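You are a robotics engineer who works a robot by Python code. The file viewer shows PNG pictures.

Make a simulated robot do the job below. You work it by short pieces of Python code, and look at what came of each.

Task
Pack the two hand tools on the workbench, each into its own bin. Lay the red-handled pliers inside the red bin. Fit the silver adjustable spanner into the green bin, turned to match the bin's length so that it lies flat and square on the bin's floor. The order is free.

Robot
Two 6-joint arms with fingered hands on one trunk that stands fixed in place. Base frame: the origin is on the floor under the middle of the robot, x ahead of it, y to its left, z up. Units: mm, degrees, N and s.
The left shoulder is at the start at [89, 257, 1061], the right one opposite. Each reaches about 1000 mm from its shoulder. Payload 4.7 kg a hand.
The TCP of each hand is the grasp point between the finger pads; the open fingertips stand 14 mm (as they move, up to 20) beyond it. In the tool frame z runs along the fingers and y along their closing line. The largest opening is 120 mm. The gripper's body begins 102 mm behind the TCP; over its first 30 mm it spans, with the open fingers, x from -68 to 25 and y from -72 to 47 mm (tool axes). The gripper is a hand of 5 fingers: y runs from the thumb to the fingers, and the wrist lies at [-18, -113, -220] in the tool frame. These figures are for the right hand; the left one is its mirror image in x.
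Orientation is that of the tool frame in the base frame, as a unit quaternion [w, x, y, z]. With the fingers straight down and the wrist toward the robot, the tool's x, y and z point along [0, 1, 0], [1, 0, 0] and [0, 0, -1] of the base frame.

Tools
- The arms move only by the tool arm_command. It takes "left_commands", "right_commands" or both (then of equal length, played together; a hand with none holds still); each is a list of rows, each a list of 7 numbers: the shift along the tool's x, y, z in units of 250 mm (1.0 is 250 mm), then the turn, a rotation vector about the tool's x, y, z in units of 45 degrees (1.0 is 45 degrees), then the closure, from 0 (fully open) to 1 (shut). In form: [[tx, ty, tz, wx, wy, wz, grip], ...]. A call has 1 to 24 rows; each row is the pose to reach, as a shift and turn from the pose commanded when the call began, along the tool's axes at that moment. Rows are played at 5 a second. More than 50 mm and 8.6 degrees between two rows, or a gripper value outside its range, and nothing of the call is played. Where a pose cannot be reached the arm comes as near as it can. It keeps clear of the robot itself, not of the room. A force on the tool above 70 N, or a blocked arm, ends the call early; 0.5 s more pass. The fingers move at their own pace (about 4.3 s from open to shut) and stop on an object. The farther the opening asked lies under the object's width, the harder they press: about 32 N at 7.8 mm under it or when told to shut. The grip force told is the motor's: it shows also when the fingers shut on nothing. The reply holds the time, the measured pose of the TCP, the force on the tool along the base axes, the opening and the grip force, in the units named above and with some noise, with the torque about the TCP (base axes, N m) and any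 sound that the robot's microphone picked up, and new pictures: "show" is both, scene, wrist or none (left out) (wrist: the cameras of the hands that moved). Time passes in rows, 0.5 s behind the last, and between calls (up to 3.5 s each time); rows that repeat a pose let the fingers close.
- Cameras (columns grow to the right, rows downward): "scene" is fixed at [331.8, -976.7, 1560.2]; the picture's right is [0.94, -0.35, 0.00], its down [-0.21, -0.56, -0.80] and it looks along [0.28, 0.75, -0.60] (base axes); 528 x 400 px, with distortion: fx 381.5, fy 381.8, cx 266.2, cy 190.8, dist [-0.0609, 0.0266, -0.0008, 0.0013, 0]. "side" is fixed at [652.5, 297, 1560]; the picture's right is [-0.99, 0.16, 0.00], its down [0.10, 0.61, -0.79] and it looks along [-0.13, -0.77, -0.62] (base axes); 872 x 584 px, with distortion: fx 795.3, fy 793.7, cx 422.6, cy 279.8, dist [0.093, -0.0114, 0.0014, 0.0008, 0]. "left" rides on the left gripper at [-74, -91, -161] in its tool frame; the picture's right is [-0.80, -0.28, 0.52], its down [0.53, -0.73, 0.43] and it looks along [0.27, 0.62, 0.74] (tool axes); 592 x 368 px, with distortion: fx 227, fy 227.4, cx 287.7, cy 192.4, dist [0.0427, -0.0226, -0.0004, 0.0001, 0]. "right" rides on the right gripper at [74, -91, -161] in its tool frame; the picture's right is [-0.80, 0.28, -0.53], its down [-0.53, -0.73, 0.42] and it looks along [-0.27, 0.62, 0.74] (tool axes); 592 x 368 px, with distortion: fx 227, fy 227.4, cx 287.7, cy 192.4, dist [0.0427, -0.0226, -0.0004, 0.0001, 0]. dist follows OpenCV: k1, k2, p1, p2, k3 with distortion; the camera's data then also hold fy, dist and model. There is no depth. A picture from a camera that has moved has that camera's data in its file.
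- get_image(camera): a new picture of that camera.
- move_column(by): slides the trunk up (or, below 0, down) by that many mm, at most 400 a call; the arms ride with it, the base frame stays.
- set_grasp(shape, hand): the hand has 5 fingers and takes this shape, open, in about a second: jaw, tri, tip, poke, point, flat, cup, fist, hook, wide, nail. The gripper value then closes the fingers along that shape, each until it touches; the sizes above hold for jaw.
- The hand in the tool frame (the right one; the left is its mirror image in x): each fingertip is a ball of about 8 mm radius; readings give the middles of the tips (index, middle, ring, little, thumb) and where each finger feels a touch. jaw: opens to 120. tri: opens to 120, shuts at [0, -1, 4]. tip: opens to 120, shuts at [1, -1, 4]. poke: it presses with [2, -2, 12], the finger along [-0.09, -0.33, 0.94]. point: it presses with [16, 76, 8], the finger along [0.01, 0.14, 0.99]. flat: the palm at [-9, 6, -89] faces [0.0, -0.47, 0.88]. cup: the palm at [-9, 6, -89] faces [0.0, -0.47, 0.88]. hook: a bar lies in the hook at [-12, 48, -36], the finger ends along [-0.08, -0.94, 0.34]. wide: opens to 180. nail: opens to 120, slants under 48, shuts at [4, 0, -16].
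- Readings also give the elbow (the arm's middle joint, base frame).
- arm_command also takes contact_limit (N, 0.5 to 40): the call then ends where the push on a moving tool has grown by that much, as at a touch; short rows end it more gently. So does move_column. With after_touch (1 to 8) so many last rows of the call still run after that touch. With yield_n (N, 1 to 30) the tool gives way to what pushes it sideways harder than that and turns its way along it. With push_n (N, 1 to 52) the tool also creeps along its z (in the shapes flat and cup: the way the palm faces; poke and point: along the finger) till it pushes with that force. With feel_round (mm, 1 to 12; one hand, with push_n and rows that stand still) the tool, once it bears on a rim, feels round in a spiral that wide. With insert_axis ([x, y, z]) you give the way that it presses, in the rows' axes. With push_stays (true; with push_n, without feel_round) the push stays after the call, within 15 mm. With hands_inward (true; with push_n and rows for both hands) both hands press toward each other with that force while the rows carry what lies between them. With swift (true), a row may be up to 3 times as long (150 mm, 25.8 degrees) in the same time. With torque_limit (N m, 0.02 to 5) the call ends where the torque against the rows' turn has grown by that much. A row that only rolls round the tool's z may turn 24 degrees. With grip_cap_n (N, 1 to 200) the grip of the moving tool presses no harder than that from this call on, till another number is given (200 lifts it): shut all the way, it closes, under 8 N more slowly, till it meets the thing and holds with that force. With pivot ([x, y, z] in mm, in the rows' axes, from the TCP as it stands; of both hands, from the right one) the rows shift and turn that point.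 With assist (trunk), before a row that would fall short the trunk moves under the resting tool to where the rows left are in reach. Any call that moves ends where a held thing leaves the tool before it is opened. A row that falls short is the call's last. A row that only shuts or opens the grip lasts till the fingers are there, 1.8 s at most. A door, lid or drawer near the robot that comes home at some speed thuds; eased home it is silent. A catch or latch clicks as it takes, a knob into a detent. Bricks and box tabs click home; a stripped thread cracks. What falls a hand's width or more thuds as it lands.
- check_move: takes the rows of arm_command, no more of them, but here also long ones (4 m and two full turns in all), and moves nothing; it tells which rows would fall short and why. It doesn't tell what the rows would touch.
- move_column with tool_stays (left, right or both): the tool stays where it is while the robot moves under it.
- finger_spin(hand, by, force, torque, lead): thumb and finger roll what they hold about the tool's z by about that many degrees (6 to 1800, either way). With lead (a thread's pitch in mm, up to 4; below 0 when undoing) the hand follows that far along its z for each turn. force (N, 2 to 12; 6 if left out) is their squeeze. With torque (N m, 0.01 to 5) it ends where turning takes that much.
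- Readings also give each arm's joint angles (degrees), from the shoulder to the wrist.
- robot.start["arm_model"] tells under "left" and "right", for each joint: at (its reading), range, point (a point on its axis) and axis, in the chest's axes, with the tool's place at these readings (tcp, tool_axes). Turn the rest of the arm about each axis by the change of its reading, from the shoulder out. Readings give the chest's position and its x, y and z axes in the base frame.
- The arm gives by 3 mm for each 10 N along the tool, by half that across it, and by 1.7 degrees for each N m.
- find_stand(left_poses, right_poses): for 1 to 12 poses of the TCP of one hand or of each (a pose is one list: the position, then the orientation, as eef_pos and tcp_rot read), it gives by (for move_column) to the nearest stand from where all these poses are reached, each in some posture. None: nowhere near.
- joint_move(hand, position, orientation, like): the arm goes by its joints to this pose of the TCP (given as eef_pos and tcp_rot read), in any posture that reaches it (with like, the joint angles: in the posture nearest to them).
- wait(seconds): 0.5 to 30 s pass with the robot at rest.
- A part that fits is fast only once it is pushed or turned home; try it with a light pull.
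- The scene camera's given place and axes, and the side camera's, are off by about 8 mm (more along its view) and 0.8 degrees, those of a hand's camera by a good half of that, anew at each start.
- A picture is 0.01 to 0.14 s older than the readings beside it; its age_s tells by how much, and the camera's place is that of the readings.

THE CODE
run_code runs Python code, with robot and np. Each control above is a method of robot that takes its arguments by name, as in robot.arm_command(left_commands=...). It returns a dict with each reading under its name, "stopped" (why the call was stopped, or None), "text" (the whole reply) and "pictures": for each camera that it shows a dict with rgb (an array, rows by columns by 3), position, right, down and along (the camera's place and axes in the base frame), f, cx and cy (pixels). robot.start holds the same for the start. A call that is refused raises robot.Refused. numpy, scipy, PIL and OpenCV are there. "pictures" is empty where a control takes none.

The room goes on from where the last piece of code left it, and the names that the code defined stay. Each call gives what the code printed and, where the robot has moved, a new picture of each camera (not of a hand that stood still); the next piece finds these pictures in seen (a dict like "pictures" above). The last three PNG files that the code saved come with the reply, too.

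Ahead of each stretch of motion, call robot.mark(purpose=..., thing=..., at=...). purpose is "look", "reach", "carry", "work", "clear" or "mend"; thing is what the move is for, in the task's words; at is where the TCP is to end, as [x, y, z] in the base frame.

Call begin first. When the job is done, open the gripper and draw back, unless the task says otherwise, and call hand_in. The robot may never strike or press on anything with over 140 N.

Request:
begin()

```text
The code runs in /workdir/runs/start0.
t: 0.0
left_eef_pos: [705.4, -72.1, 1281.4]
left_tcp_rot: [-0.001, 0.707, 0.707, 0.0]
left_force: [-0.7, -0.2, 0.0]
left_torque: [-0.03, -0.04, -0.02]
left_grip_width: 119.6
left_grasp_force: 0.0
left_shape: jaw
left_fingertips: [[-7.7, 68.0, 3.6], [12.3, 68.1, 4.3], [33.0, 68.9, -0.1], [50.9, 67.3, -21.8], [0.3, -69.3, 2.8]]
left_joint angles: [119.3, 3.8, 0.0, 37.4, 12.4, -114.9, 29.4]
left_elbow: [435.5, 94.1, 1253.3]
right_eef_pos: [305.1, -411.9, 1194.3]
right_tcp_rot: [-0.001, 0.707, 0.707, 0.0]
right_force: [-0.4, -0.3, -0.1]
right_torque: [0.01, -0.03, 0.0]
right_grip_width: 119.7
right_grasp_force: 0.1
right_shape: jaw
right_fingertips: [[7.2, 67.5, 4.8], [-12.6, 68.4, 5.8], [-32.8, 68.7, 0.0], [-50.4, 66.5, -21.7], [-0.1, -69.2, 2.8]]
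right_joint angles: [61.9, 119.9, 0.0, 123.5, 124.8, -95.1, 45.8]
right_elbow: [21.5, -641.0, 1232.4]
trunk travel left (down, up): [-506.0, 434.0]
chest position: [3.8, -2.5, 1028.5]
chest axes: [[1.0, 0.0, -0.0031], [0.0, 1.0, 0.0025], [0.0031, -0.0025, 1.0]]
at 0 s; pictures: scene, right, left, side
```

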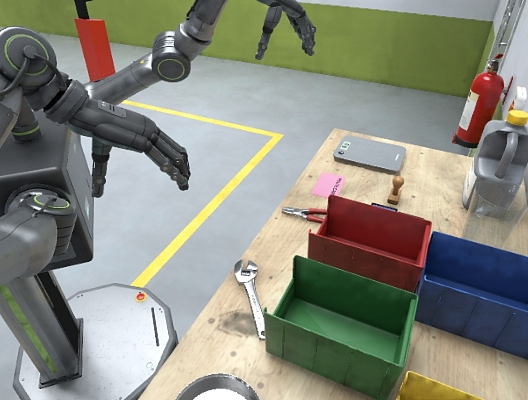

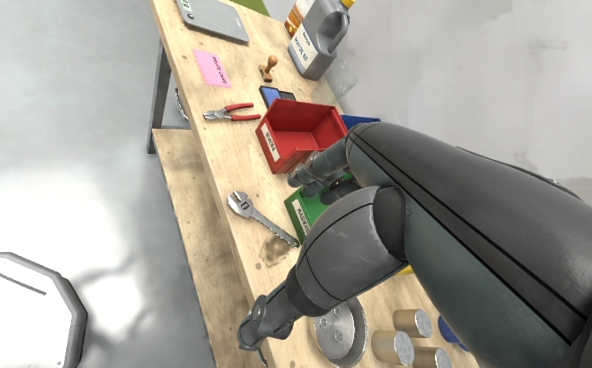

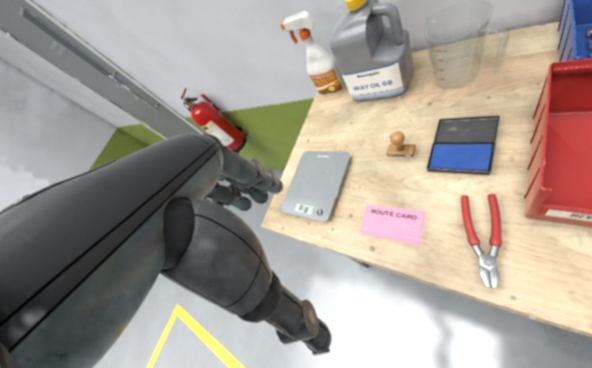

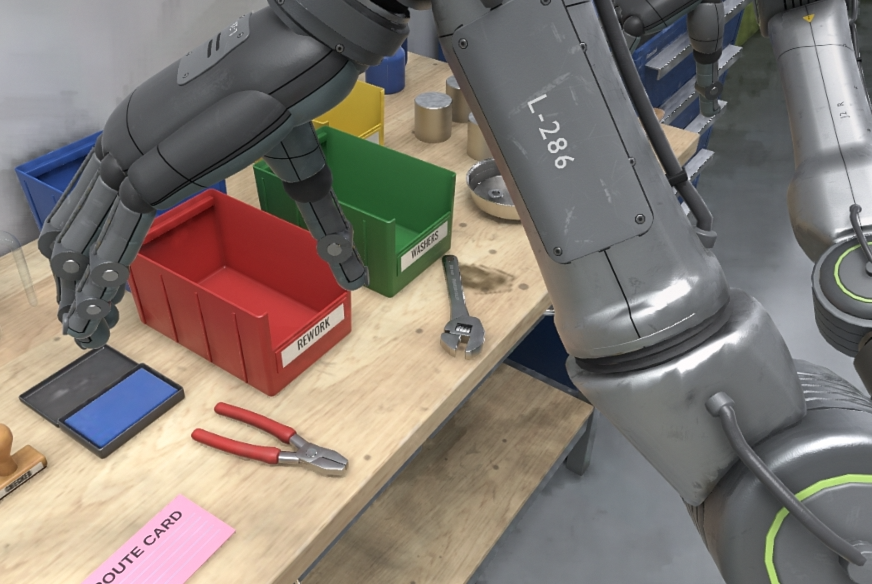

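```python
import numpy as np, cv2, os
from PIL import Image
print(os.getcwd())
S=robot.start
print(S.keys())
for k,p in S['pictures'].items():
    print(k,{a:(b if a!='rgb' else b.shape) for a,b in p.items()})
    Image.fromarray(p['rgb']).save(f's_{k}.png')
print(S['arm_model'])
print(S['text'])
```

```text
/workdir/runs/start0
dict_keys(['stopped', 'text', 't', 'left_eef_pos', 'left_tcp_rot', 'left_force', 'left_torque', 'left_grip_width', 'left_grasp_force', 'left_shape', 'left_fingertips', 'left_joint angles', 'left_elbow', 'right_eef_pos', 'right_tcp_rot', 'right_force', 'right_torque', 'right_grip_width', 'right_grasp_force', 'right_shape', 'right_fingertips', 'right_joint angles', 'right_elbow', 'trunk travel left (down, up)', 'chest position', 'chest axes', 'pictures', 'arm_model'])
scene {'position': array([ 331.8, -976.7, 1560.2]), 'right': array([ 0.9372, -0.3489,  0.    ]), 'down': array([-0.209 , -0.5614, -0.8007]), 'along': array([ 0.2793,  0.7504, -0.599 ]), 'f': 381.5, 'cx': 266.2, 'cy': 190.8, 'fy': 381.8, 'dist': array([-0.0609,  0.0266, -0.0008,  0.0013,  0.    ]), 'model': 'radial', 'age_s': 0.044, 'rgb': (400, 528, 3)}
right {'position': array([ 215.3, -338. , 1356.4]), 'right': array([ 0.2778, -0.8049,  0.5245]), 'down': array([-0.7328, -0.5306, -0.4261]), 'along': array([ 0.6211, -0.2659, -0.7372]), 'f': 227.0, 'cx': 287.7, 'cy': 192.4, 'fy': 227.4, 'dist': array([ 0.0427, -0.0226, -0.0004,  0.0001,  0.    ]), 'model': 'radial', 'age_s': 0.027, 'rgb': (368, 592, 3)}
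left {'position': array([ 616. , -144.9, 1442.4]), 'right': array([-0.2797, -0.8039, -0.5248]), 'down': array([-0.7338,  0.5316, -0.4231]), 'along': array([ 0.6192,  0.2667, -0.7385]), 'f': 227.0, 'cx': 287.7, 'cy': 192.4, 'fy': 227.4, 'dist': array([ 0.0427, -0.0226, -0.0004,  0.0001,  0.    ]), 'model': 'radial', 'age_s': 0.043, 'rgb': (368, 592, 3)}
side {'position': array([ 652.5,  297. , 1560. ]), 'right': array([-0.9869,  0.1615,  0.    ]), 'down': array([ 0.1   ,  0.6114, -0.785 ]), 'along': array([-0.1268, -0.7747, -0.6195]), 'f': 795.3, 'cx': 422.6, 'cy': 279.8, 'fy': 793.7, 'dist': array([ 0.093 , -0.0114,  0.0014,  0.0008,  0.    ]), 'model': 'radial', 'age_s': 0.053, 'rgb': (584, 872, 3)}
{'left': {'at': [119.3, 3.84, 0.0, 37.41, 12.4, -114.89, 29.36], 'range': [[-66.0, 170.0], [-23.0, 147.0], [0.0, 0.0], [2.0, 144.0], [-164.0, 164.0], [-115.0, 115.0], [-172.0, 172.0]], 'point': [[66.8, 193.9, 0.1], [86.1, 259.7, 31.7], [194.7, 213.5, 81.7], [431.9, 97.6, 225.3], [500.3, 51.0, 296.7], [583.2, -46.9, 477.5], [616.5, -47.1, 433.8]], 'axis': [[0.0009, -0.9561, -0.2931], [-0.4921, -0.2556, 0.8322], [0.0, 0.0, 0.0], [-0.2001, -0.8971, -0.3939], [-0.374, 0.4415, -0.8156], [-0.3898, -0.8728, -0.2937], [-0.606, 0.003, 0.7955]], 'slides': [False, False, False, False, False, False, False], 'tcp': [697.8, -65.6, 257.9], 'tool_axes': [[-0.0001, 1.0, -0.0039], [1.0, 0.0002, 0.0052], [0.0052, -0.0039, -1.0]]}, 'right': {'at': [61.89, 119.87, 0.0, 123.51, 124.77, -95.11, 45.8], 'range': [[-66.0, 170.0], [-23.0, 147.0], [0.0, 0.0], [2.0, 144.0], [-164.0, 164.0], [-115.0, 115.0], [-172.0, 172.0]], 'point': [[66.8, -188.7, 1.0], [86.4, -260.7, 12.5], [61.5, -376.1, 62.3], [18.4, -636.7, 205.9], [73.5, -581.6, 282.4], [184.0, -422.8, 390.7], [217.3, -422.9, 347.0]], 'axis': [[-0.0009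, -0.9546, 0.2979], [-0.4685, -0.2628, -0.8435], [0.0, 0.0, 0.0], [-0.8617, 0.3465, 0.3707], [0.4982, 0.7163, 0.4886], [0.5705, -0.6952, 0.4374], [0.606, -0.0032, -0.7955]], 'slides': [False, False, False, False, False, False, False], 'tcp': [298.5, -405.8, 171.0], 'tool_axes': [[-0.0002, 1.0, -0.0042], [1.0, 0.0002, 0.0052], [0.0052, -0.0042, -1.0]]}}
t: 0.0
left_eef_pos: [705.4, -72.1, 1281.4]
left_tcp_rot: [-0.001, 0.707, 0.707, 0.0]
left_force: [-0.7, -0.2, 0.0]
left_torque: [-0.03, -0.04, -0.02]
left_grip_width: 119.6
left_grasp_force: 0.0
left_shape: jaw
left_fingertips: [[-7.7, 68.0, 3.6], [12.3, 68.1, 4.3], [33.0, 68.9, -0.1], [50.9, 67.3, -21.8], [0.3, -69.3, 2.8]]
left_joint angles: [119.3, 3.8, 0.0, 37.4, 12.4, -114.9, 29.4]
left_elbow: [435.5, 94.1, 1253.3]
right_eef_pos: [305.1, -411.9, 1194.3]
right_tcp_rot: [-0.001, 0.707, 0.707, 0.0]
right_force: [-0.4, -0.3, -0.1]
right_torque: [0.01, -0.03, 0.0]
right_grip_width: 119.7
right_grasp_force: 0.1
right_shape: jaw
right_fingertips: [[7.2, 67.5, 4.8], [-12.6, 68.4, 5.8], [-32.8, 68.7, 0.0], [-50.4, 66.5, -21.7], [-0.1, -69.2, 2.8]]
right_joint angles: [61.9, 119.9, 0.0, 123.5, 124.8, -95.1, 45.8]
right_elbow: [21.5, -641.0, 1232.4]
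trunk travel left (down, up): [-506.0, 434.0]
chest position: [3.8, -2.5, 1028.5]
chest axes: [[1.0, 0.0, -0.0031], [0.0, 1.0, 0.0025], [0.0031, -0.0025, 1.0]]
at 0 s; pictures: s_right.png, s_left.png, s_side.png
```

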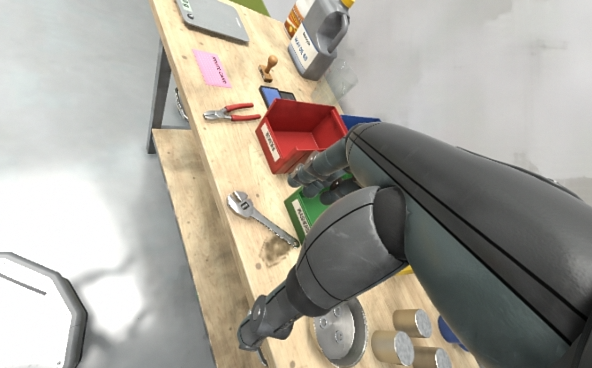

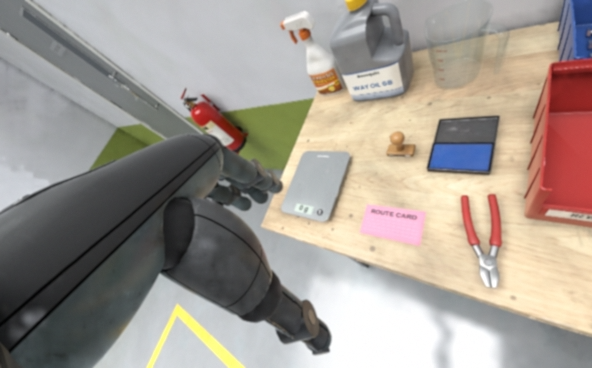

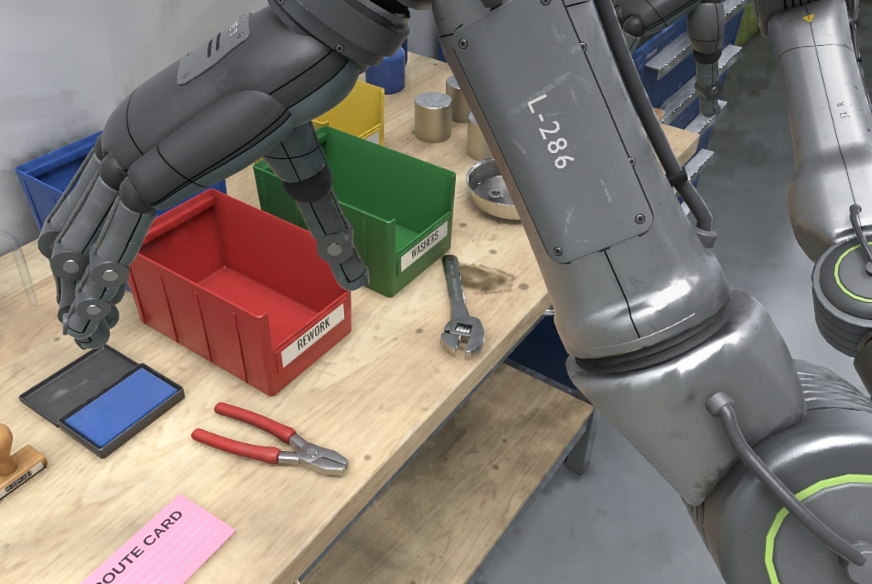

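```python
P0=S['pictures']
from PIL import ImageDraw
def K(c): return np.array([[c['f'],0,c['cx']],[0,c.get('fy',c['f']),c['cy']],[0,0,1.]])
def Rc(c): return np.array([c['right'],c['down'],c['along']])
def ray(c,uv):
    n=cv2.undistortPoints(np.array([[uv]],float),K(c),np.array(c['dist'],float))[0,0]
    d=Rc(c).T@np.array([n[0],n[1],1.]); return np.array(c['position'],float),d/np.linalg.norm(d)
def proj(c,p):
    p=np.atleast_2d(p).astype(float)
    q=(p-c['position'])@Rc(c).T
    return cv2.projectPoints(q,np.zeros(3),np.zeros(3),K(c),np.array(c['dist'],float))[0][:,0]
def onz(c,uv,z):
    o,d=ray(c,uv); return o+d*(z-o[2])/d[2]
def tri(obs):
    A=np.zeros((3,3));b=np.zeros(3)
    for c,uv in obs:
        o,d=ray(c,uv);M=np.eye(3)-np.outer(d,d);A+=M;b+=M@o
    p=np.linalg.solve(A,b)
    return p,[np.round(proj(c,p)[0]-uv,1) for c,uv in obs]
def crop(c,box,s,name,step=10,pts=None):
    x0,y0,x1,y1=box
    rgb=c['rgb'] if isinstance(c,dict) else c
    im=Image.fromarray(rgb).crop(box).resize(((x1-x0)*s,(y1-y0)*s),Image.BICUBIC)
    d=ImageDraw.Draw(im)
    for x in range((x0//step+1)*step,x1,step):
        X=(x-x0+.5)*s; d.line([X,0,X,8],fill=(0,255,255)); d.text((X-8,9),str(x),fill=(0,255,255))
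    for y in range((y0//step+1)*step,y1,step):
        Y=(y-y0+.5)*s; d.line([0,Y,8,Y],fill=(0,255,255)); d.text((10,Y-5),str(y),fill=(0,255,255))
    for x in range((x0//step+1)*step,x1,step):
        for y in range((y0//step+1)*step,y1,step):
            X=(x-x0+.5)*s;Y=(y-y0+.5)*s; d.ellipse([X-1,Y-1,X+1,Y+1],fill=(0,255,255))
    if pts is not None:
        for u,v in pts:
            X=(u-x0+.5)*s;Y=(v-y0+.5)*s; d.ellipse([X-3,Y-3,X+3,Y+3],outline=(255,0,255))
    im.save(name)
crop(P0['side'],(170,370,370,500),5,'a.png')
crop(P0['side'],(340,200,540,380),5,'b.png')
crop(P0['left'],(420,160,592,310),6,'c.png')
```

```text
at 0 s; pictures: a.png, b.png, c.png
```

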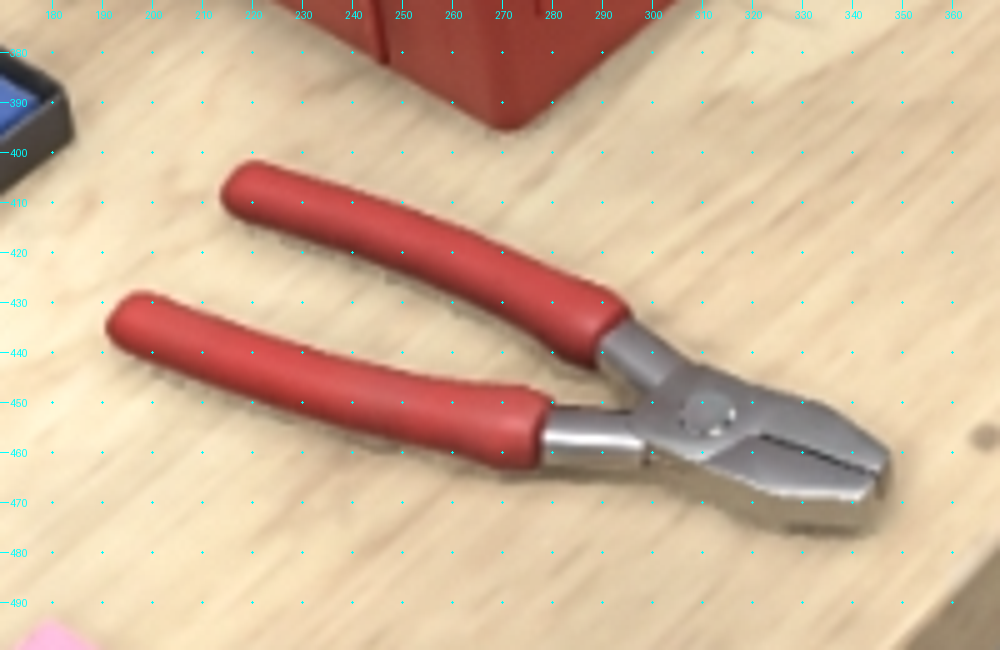

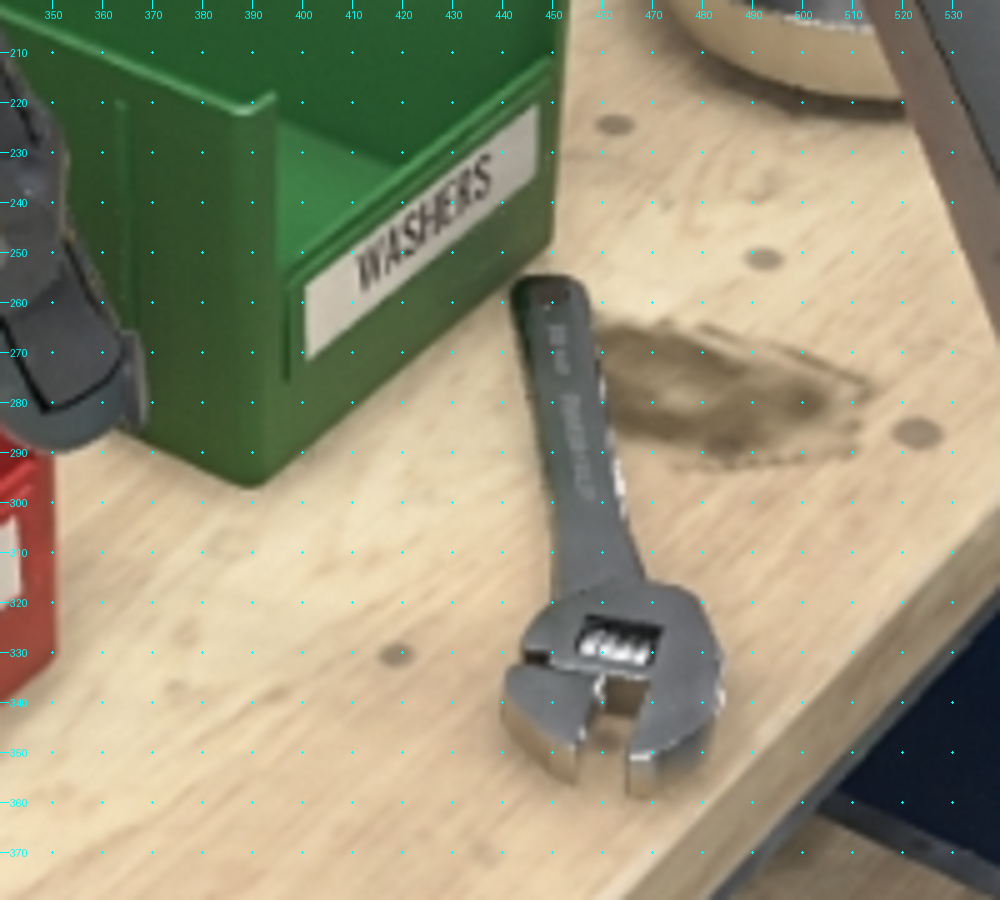

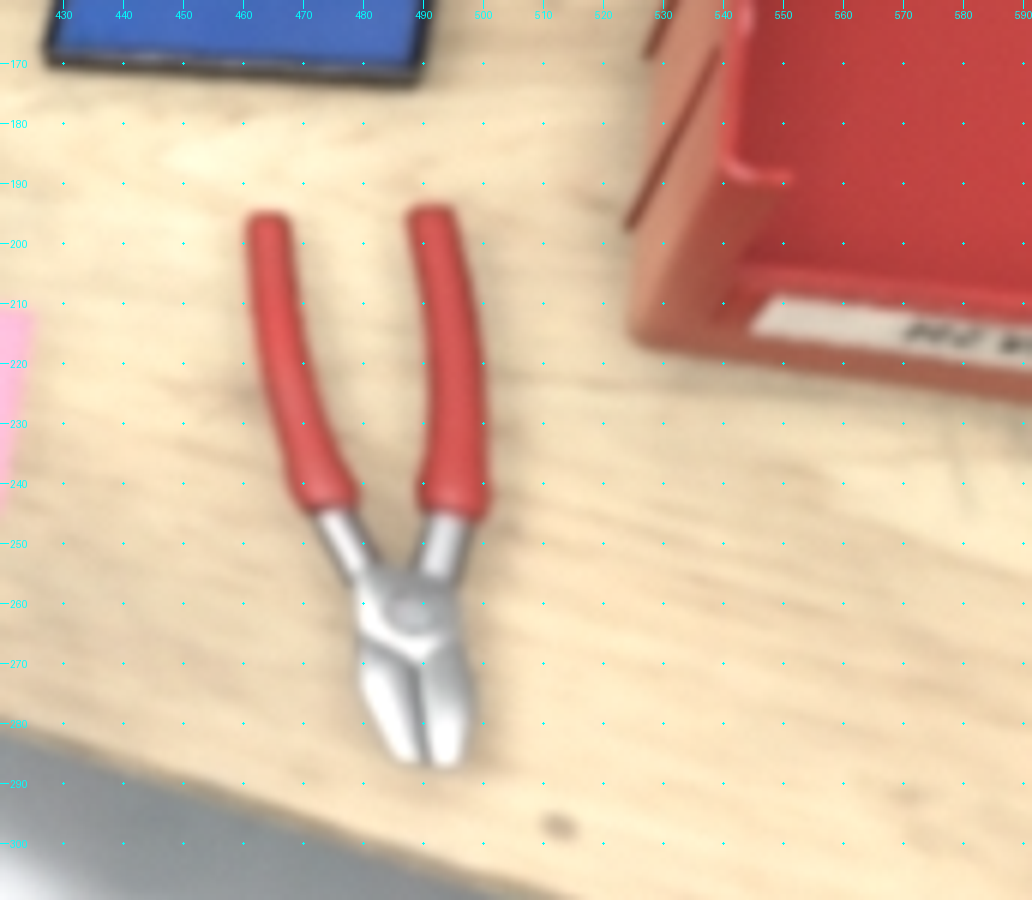

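```python
crop(P0['scene'],(220,180,440,400),5,'a.png')
crop(P0['right'],(180,70,360,270),5,'b.png')
crop(P0['side'],(110,110,480,410),3,'c.png',step=20)
```

```text
at 0 s; pictures: a.png, b.png, c.png
```

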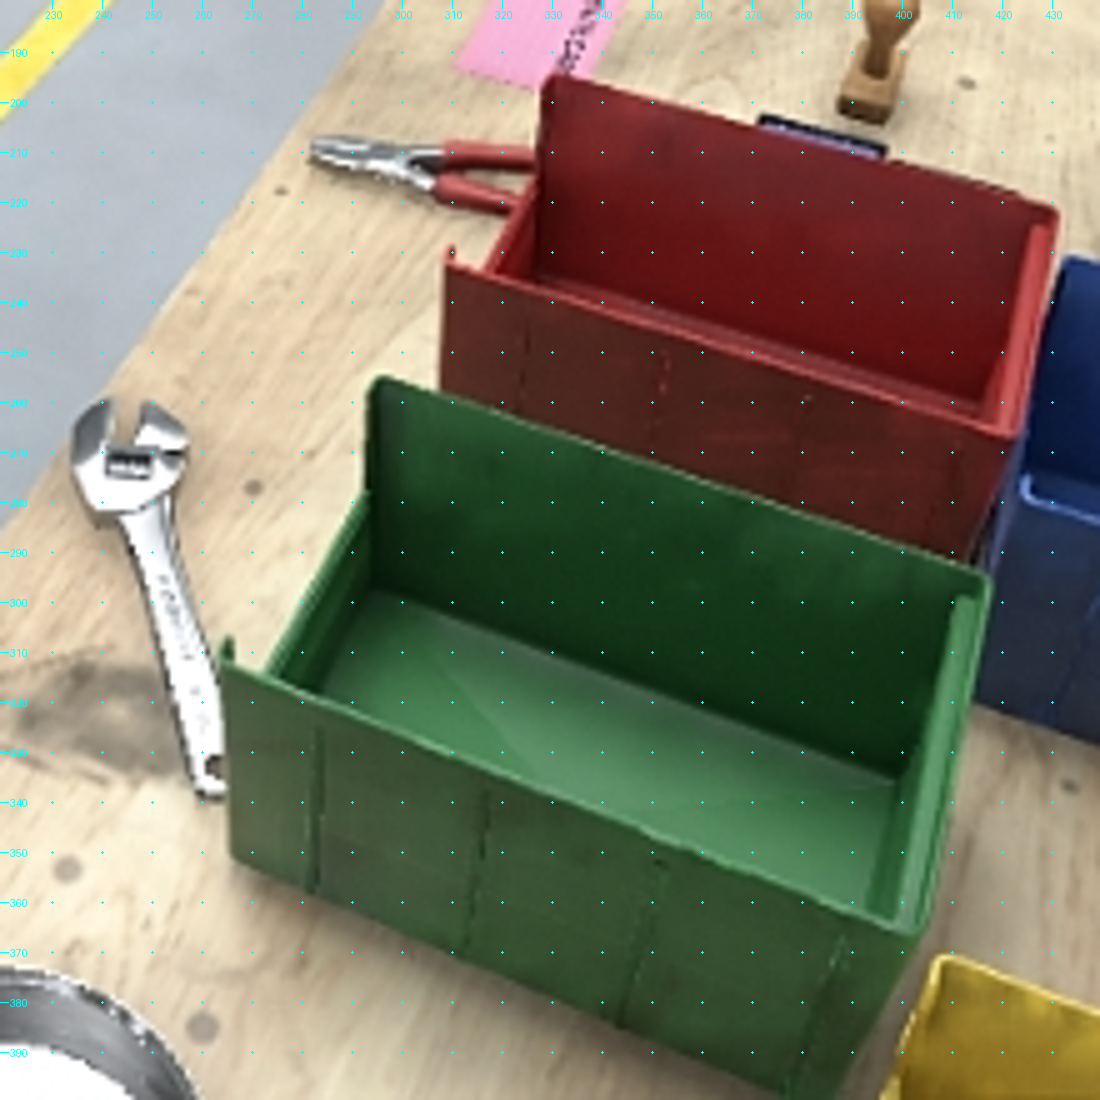

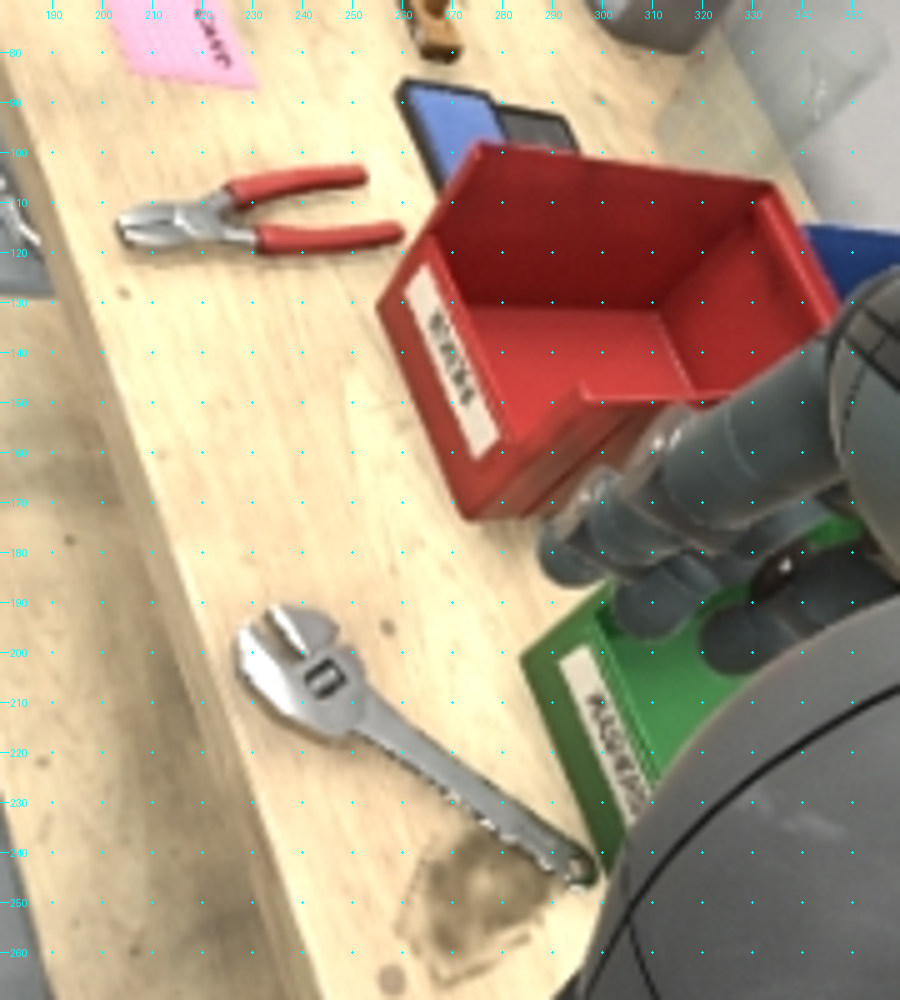

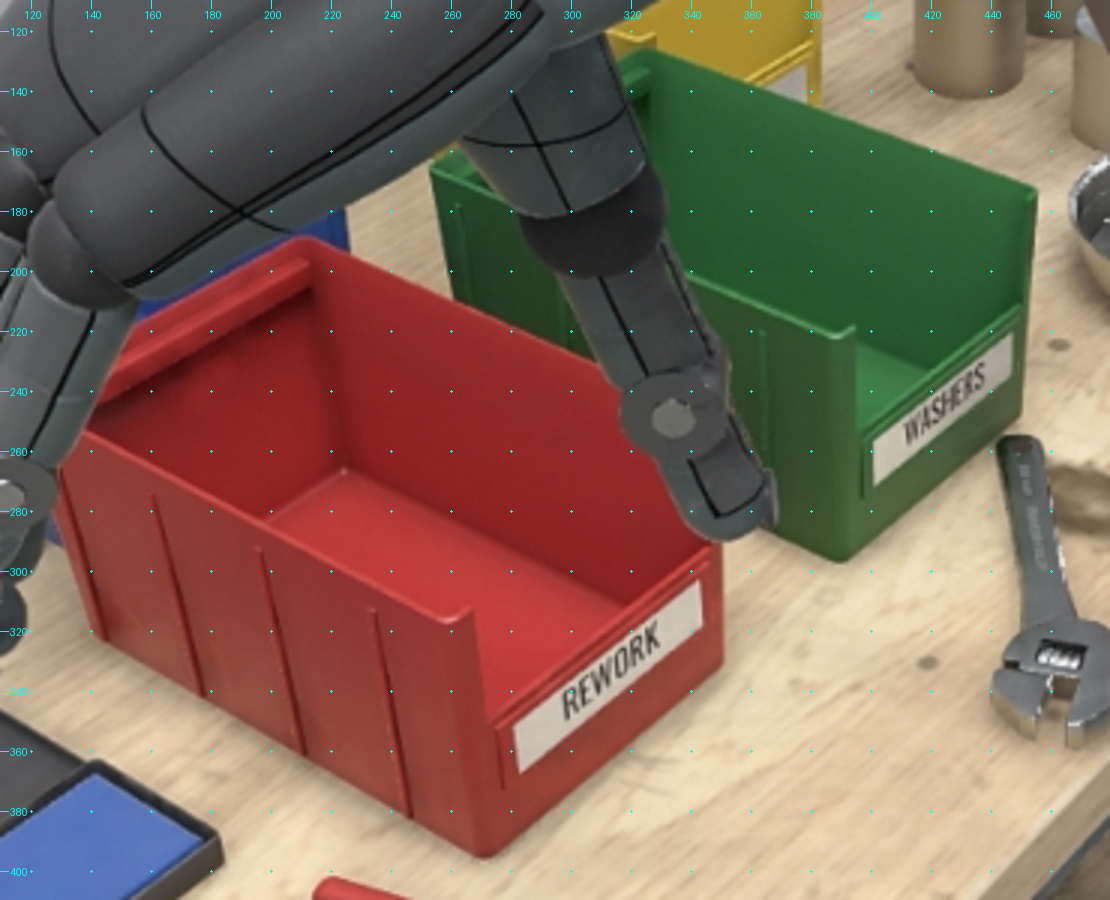

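```python
crop(P0['left'],(340,40,592,260),4,'a.png',step=20)
crop(P0['scene'],(290,115,430,215),7,'b.png')
crop(P0['right'],(160,0,310,110),7,'c.png')
```

```text
at 0 s; pictures: a.png, b.png, c.png
```

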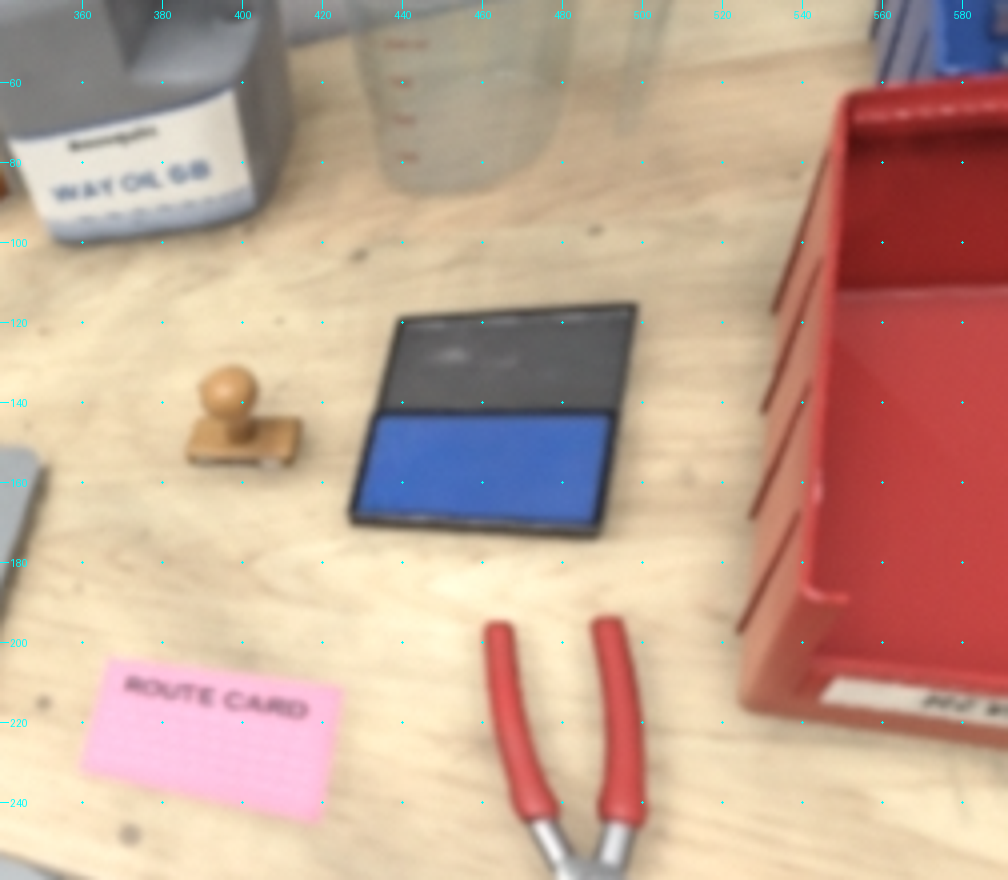

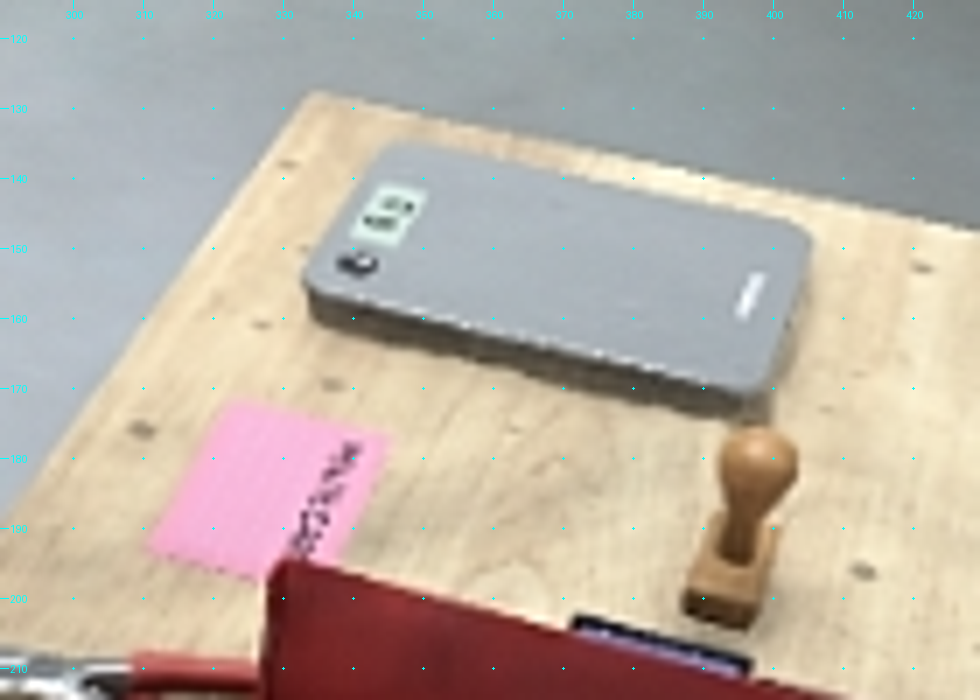

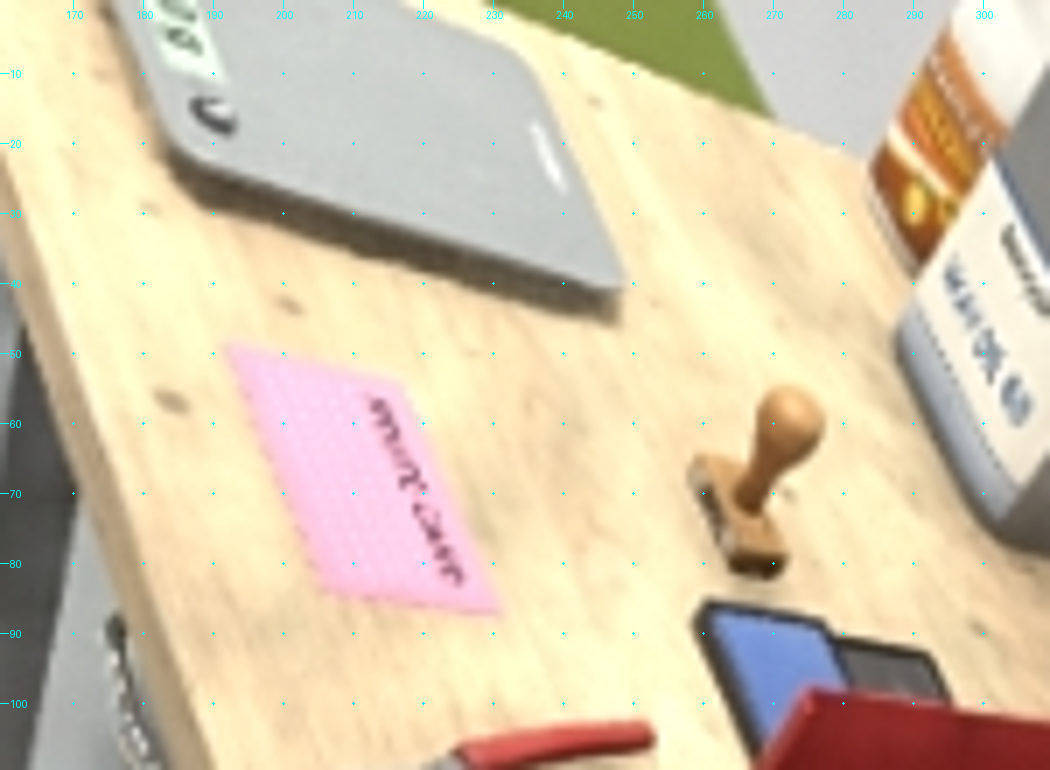

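```python
crop(P0['side'],(0,330,260,584),4,'a.png',step=20)
crop(P0['scene'],(150,290,290,400),7,'b.png')
crop(P0['right'],(215,180,325,300),8,'c.png')
```

```text
at 0 s; pictures: a.png, b.png, c.png
```

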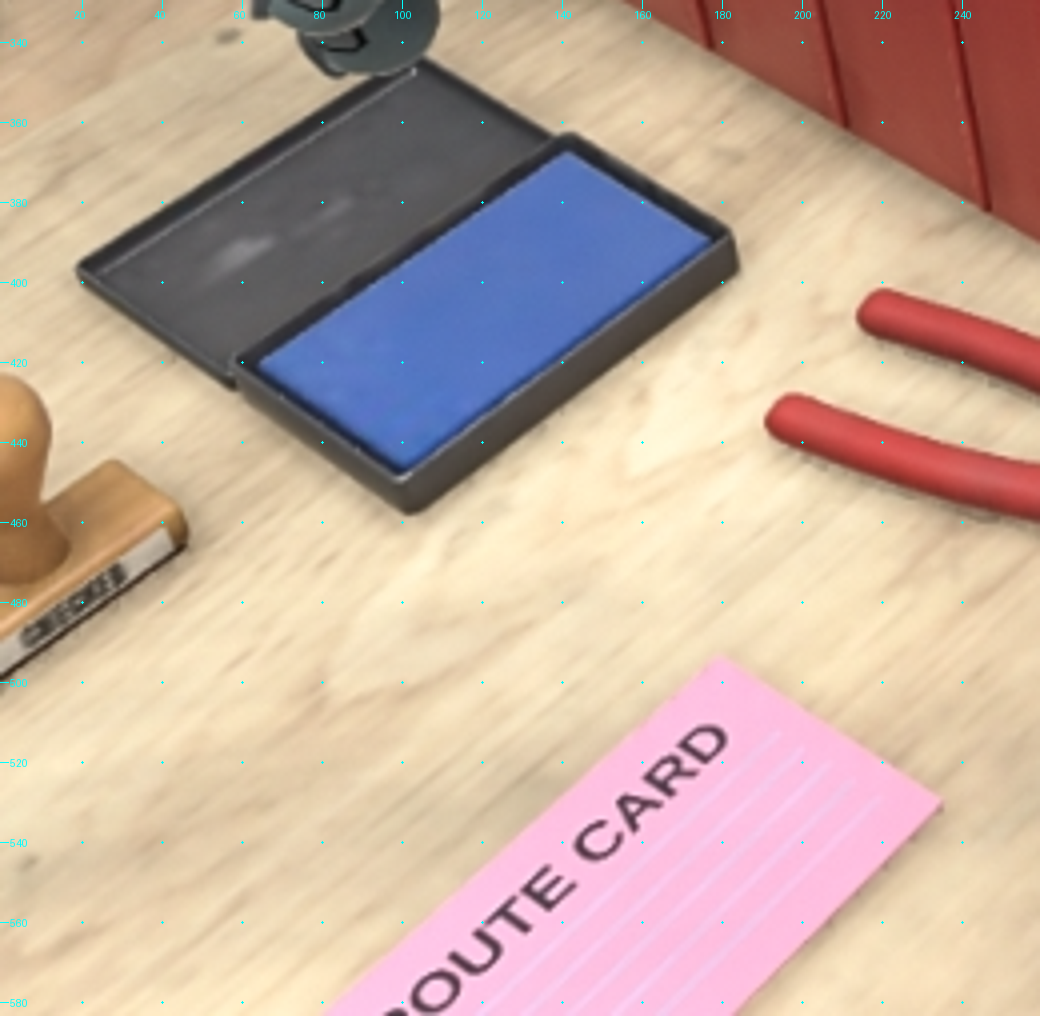

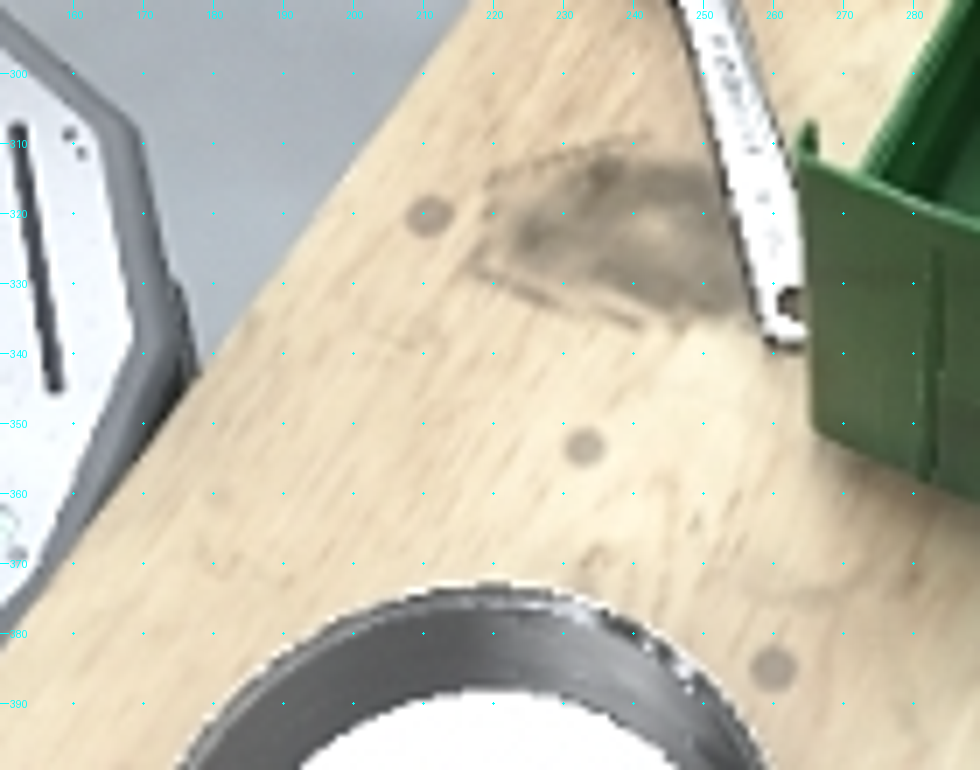

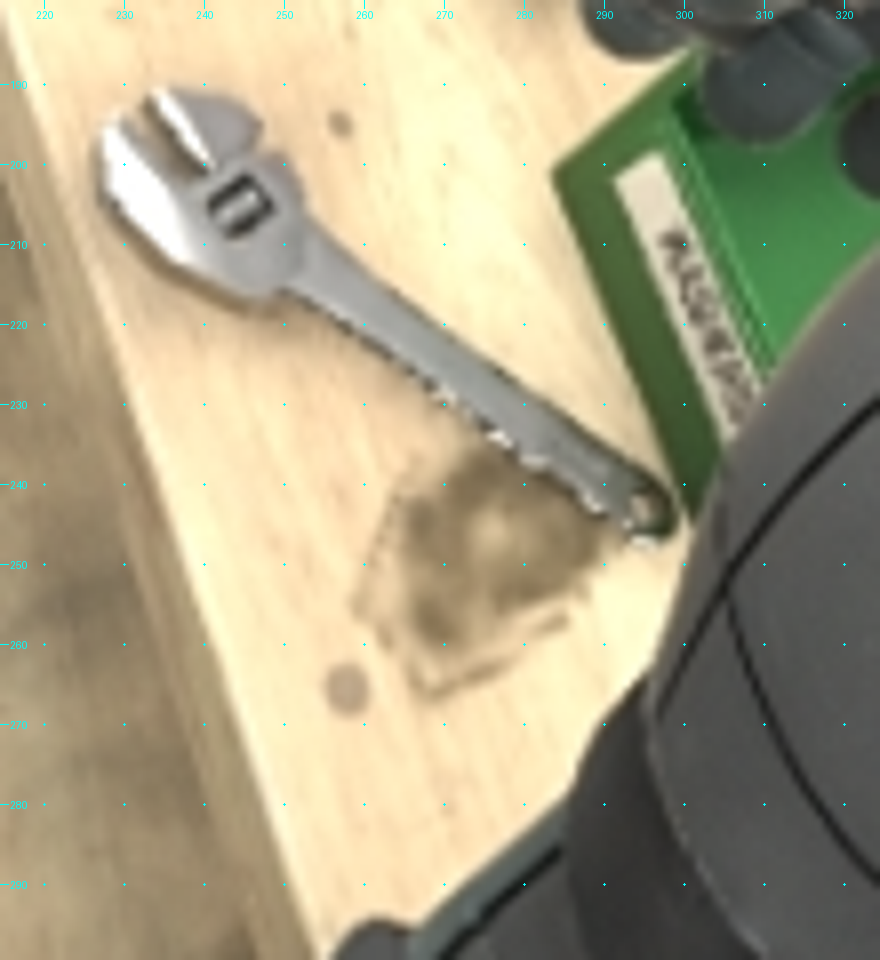

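```python
from scipy.optimize import least_squares
from scipy.spatial.transform import Rotation as Rot
np.set_printoptions(precision=1,suppress=True,linewidth=160)
# views: name -> (camera dict, mount name)
V={k:(P0[k],k) for k in P0}
OBS={
'kA':(1,dict(side=(418.7,330.4),scene=(270.2,277),right=(257,195))),
'kB':(1,dict(side=(366.4,457),left=(512.6,297.2),scene=(275.7,217.6),right=(204.2,128))),
'kC':(1,dict(side=(522.8,286),right=(257.8,265.5),scene=(210.6,320.4))),
'kD':(1,dict(side=(492,251.3),scene=(233,353.4))),
'kE':(1,dict(side=(462.3,224.3),scene=(260,384.8))),
'kF':(1,dict(left=(372,248),scene=(309.9,175.8),right=(183.9,56.8))),
'kG':(1,dict(left=(350.3,215.3),scene=(337,169.4),right=(200.9,43))),
'kH':(1,dict(left=(429.5,103.3),scene=(412.9,196.1),right=(299.4,89.2))),
'kI':(1,dict(left=(488.3,97),side=(56.4,338.6))),
'c1':(1,dict(left=(425.3,211),side=(179.3,493),right=(231.2,87.1))),
'c2':(1,dict(left=(419.7,245.3),side=(235.3,530.2),right=(205.6,84.2),scene=(310.3,192.8))),
'c3':(1,dict(left=(366.5,203.8),right=(216.6,54.3),scene=(345.6,176.8))),
'c4':(1,dict(left=(359.3,232.2),right=(191.2,48.3),scene=(322,171.5))),
'stamp':(0,dict(left=(396.6,137.5),scene=(397.8,181),right=(272.2,59.8))),
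'worm':(0,dict(side=(462.8,328.2),scene=(245,272.2),right=(244.4,205.2))),
'pivot':(0,dict(side=(311.5,452),left=(488,261.5))),
'gFL':(0,dict(side=(388,221.5),scene=(295,255.3))),
'gFR':(0,dict(side=(454.3,173),scene=(264.3,311.7))),
'gBL':(0,dict(side=(253.7,165),scene=(417,295.5))),
'gBR':(0,dict(side=(324,125.7),scene=(402.5,366))),
'rFL':(0,dict(side=(259.5,316.3),scene=(329.8,194.6),left=(541.8,188),right=(275.5,98.5))),
'rBR':(0,dict(side=(211,189),scene=(422,266.5))),
'rFR':(0,dict(scene=(308.7,232),right=(296.3,149.3))),
'rBL':(0,dict(scene=(430.8,222),right=(334.3,106.5),left=(551.5,63))),
}
MN=['scene','side','left','right']
def adj(c,d):
    c=dict(c);R=Rc(c)
    U,_,Vt=np.linalg.svd(R);R=U@Vt
    c['position']=np.array(c['position'])+R.T@d[:3]
    R=Rot.from_rotvec(np.radians(d[3:])).as_matrix()@R
    c['right'],c['down'],c['along']=R
    return c
def BA(ztab=None):
    names=list(OBS)
    X0=np.array([tri([(V[v][0],uv) for v,uv in OBS[n][1].items()])[0] for n in names])
    def res(x):
        D=x[:24].reshape(4,6);z=x[24];X=x[25:].reshape(-1,3)
        C={v:adj(c,D[MN.index(m)]) for v,(c,m) in V.items()}
        r=[]
        for n,p in zip(names,X):
            for v,uv in OBS[n][1].items(): r+=list((proj(C[v],p)[0]-uv)/(0.4 if OBS[n][0] else 0.7))
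            if OBS[n][0]: r.append((p[2]-z)/0.3)
        for i,m in enumerate(MN):
            s=1 if i<2 else .6
            r+=list(D[i,:3]/(np.array([4,4,7])*s))+list(D[i,3:]/(0.5*s))
        if ztab is not None: r.append((z-ztab)/0.7)
        return np.array(r)
    x0=np.r_[np.zeros(24),X0[0,2],X0.ravel()]
    o=least_squares(res,x0,loss='soft_l1',f_scale=2)
    D=o.x[:24].reshape(4,6);X=dict(zip(names,o.x[25:].reshape(-1,3)))
    cov=np.linalg.inv(o.jac.T@o.jac);sd=np.sqrt(np.diag(cov))
    C={v:adj(c,D[MN.index(m)]) for v,(c,m) in V.items()}
    print(np.array2string(D,precision=2),'z',o.x[24],sd[24],'sd',sd[25:28])
    for n in names: print(n,X[n],{v:tuple(np.round(proj(C[v],X[n])[0]-uv,1).tolist()) for v,uv in OBS[n][1].items()})
    return D,C,X,o.x[24]
D,C,X,ZT=BA()
```

```text
[[ 0.61 -3.62  1.6  -0.86  0.99 -0.07]
 [-2.15  0.61 -7.5  -0.39 -0.6   0.77]
 [ 1.05  1.13 -0.63  0.44 -0.04 -0.71]
 [ 0.66  0.8   1.27  0.43  0.17  0.05]] z 905.5678778168636 3.9690262040413926 sd [2.6 2.6 4. ]
kA [ 529.2 -430.2  905.4] {'side': (0.1, -0.1), 'scene': (-0.1, -0.3), 'right': (0.2, -0.1)}
kB [ 614.4 -242.1  905.4] {'side': (0.2, -0.3), 'left': (-0.2, 0.0), 'scene': (0.1, 0.0), 'right': (0.0, -0.4)}
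kC [ 377.7 -497.6  905.7] {'side': (-0.0, 0.4), 'right': (0.1, 0.5), 'scene': (0.4, -0.0)}
kD [ 399.9 -582.1  905.5] {'side': (0.0, -0.1), 'scene': (0.0, -0.1)}
kE [ 427.8 -655.4  905.5] {'side': (0.0, -0.2), 'scene': (0.0, -0.1)}
kF [784.2 -90.  905.5] {'left': (0.1, -0.0), 'scene': (-0.3, -0.2), 'right': (0.3, -0.2)}
kG [880.7 -85.2 905.5] {'left': (0.1, -0.3), 'scene': (-0.4, -0.5), 'right': (0.1, -0.0)}
kH [1032.4 -393.6  905.8] {'left': (0.1, 2.1), 'scene': (28.2, 20.2), 'right': (-1.6, -0.5)}
kI [ 960.8 -479.   905.5] {'left': (-0.2, -0.2), 'side': (0.1, -0.0)}
c1 [ 800.9 -225.7  905.7] {'left': (0.2, 0.1), 'side': (-0.1, 0.3), 'right': (0.3, 0.4)}
c2 [ 745.8 -174.4  905.6] {'left': (-0.5, 0.0), 'side': (-0.0, -0.1), 'right': (0.3, 0.1), 'scene': (-0.5, 0.5)}
c3 [ 885.2 -133.6  905.5] {'left': (0.2, -0.2), 'right': (-0.0, -0.1), 'scene': (-0.2, -0.2)}
c4 [830.6 -82.8 905.6] {'left': (-0.1, -0.1), 'right': (-0.1, 0.2), 'scene': (0.1, 0.0)}
stamp [ 965.8 -272.9  960.3] {'left': (-0.2, -0.2), 'scene': (-0.2, -0.4), 'right': (-0.0, 0.7)}
worm [ 477.7 -411.   919.4] {'side': (0.1, -0.1), 'scene': (0.4, 0.2), 'right': (-0.3, -0.1)}
pivot [ 670.7 -247.6  916.7] {'side': (-0.4, -0.0), 'left': (0.2, 0.6)}
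gFL [ 557.8 -496.6 1026.9] {'side': (0.2, 0.1), 'scene': (0.4, -0.1)}
gFR [ 456.7 -599.3 1027.3] {'side': (-0.4, -0.0), 'scene': (-0.5, 0.1)}
gBL [ 718.5 -659.4 1024.7] {'side': (-0.2, -0.1), 'scene': (-0.3, 0.1)}
gBR [ 617.6 -760.2 1025.2] {'side': (0.2, 0.1), 'scene': (0.3, -0.1)}
rFL [ 712.  -341.  1025.7] {'side': (-0.5, 0.4), 'scene': (-0.3, -0.2), 'left': (0.9, -0.3), 'right': (-1.0, -0.4)}
rBR [ 771.5 -605.5 1023.8] {'side': (-0.0, -0.0), 'scene': (-0.1, 0.0)}
rFR [ 611.6 -441.5 1023.3] {'scene': (-0.1, 0.1), 'right': (0.0, -0.2)}
rBL [ 875.5 -502.6 1021.2] {'scene': (-0.1, -0.3), 'right': (-0.1, 0.6), 'left': (-0.1, -0.2)}
at 0 s; pictures: none, as the robot has not moved
```

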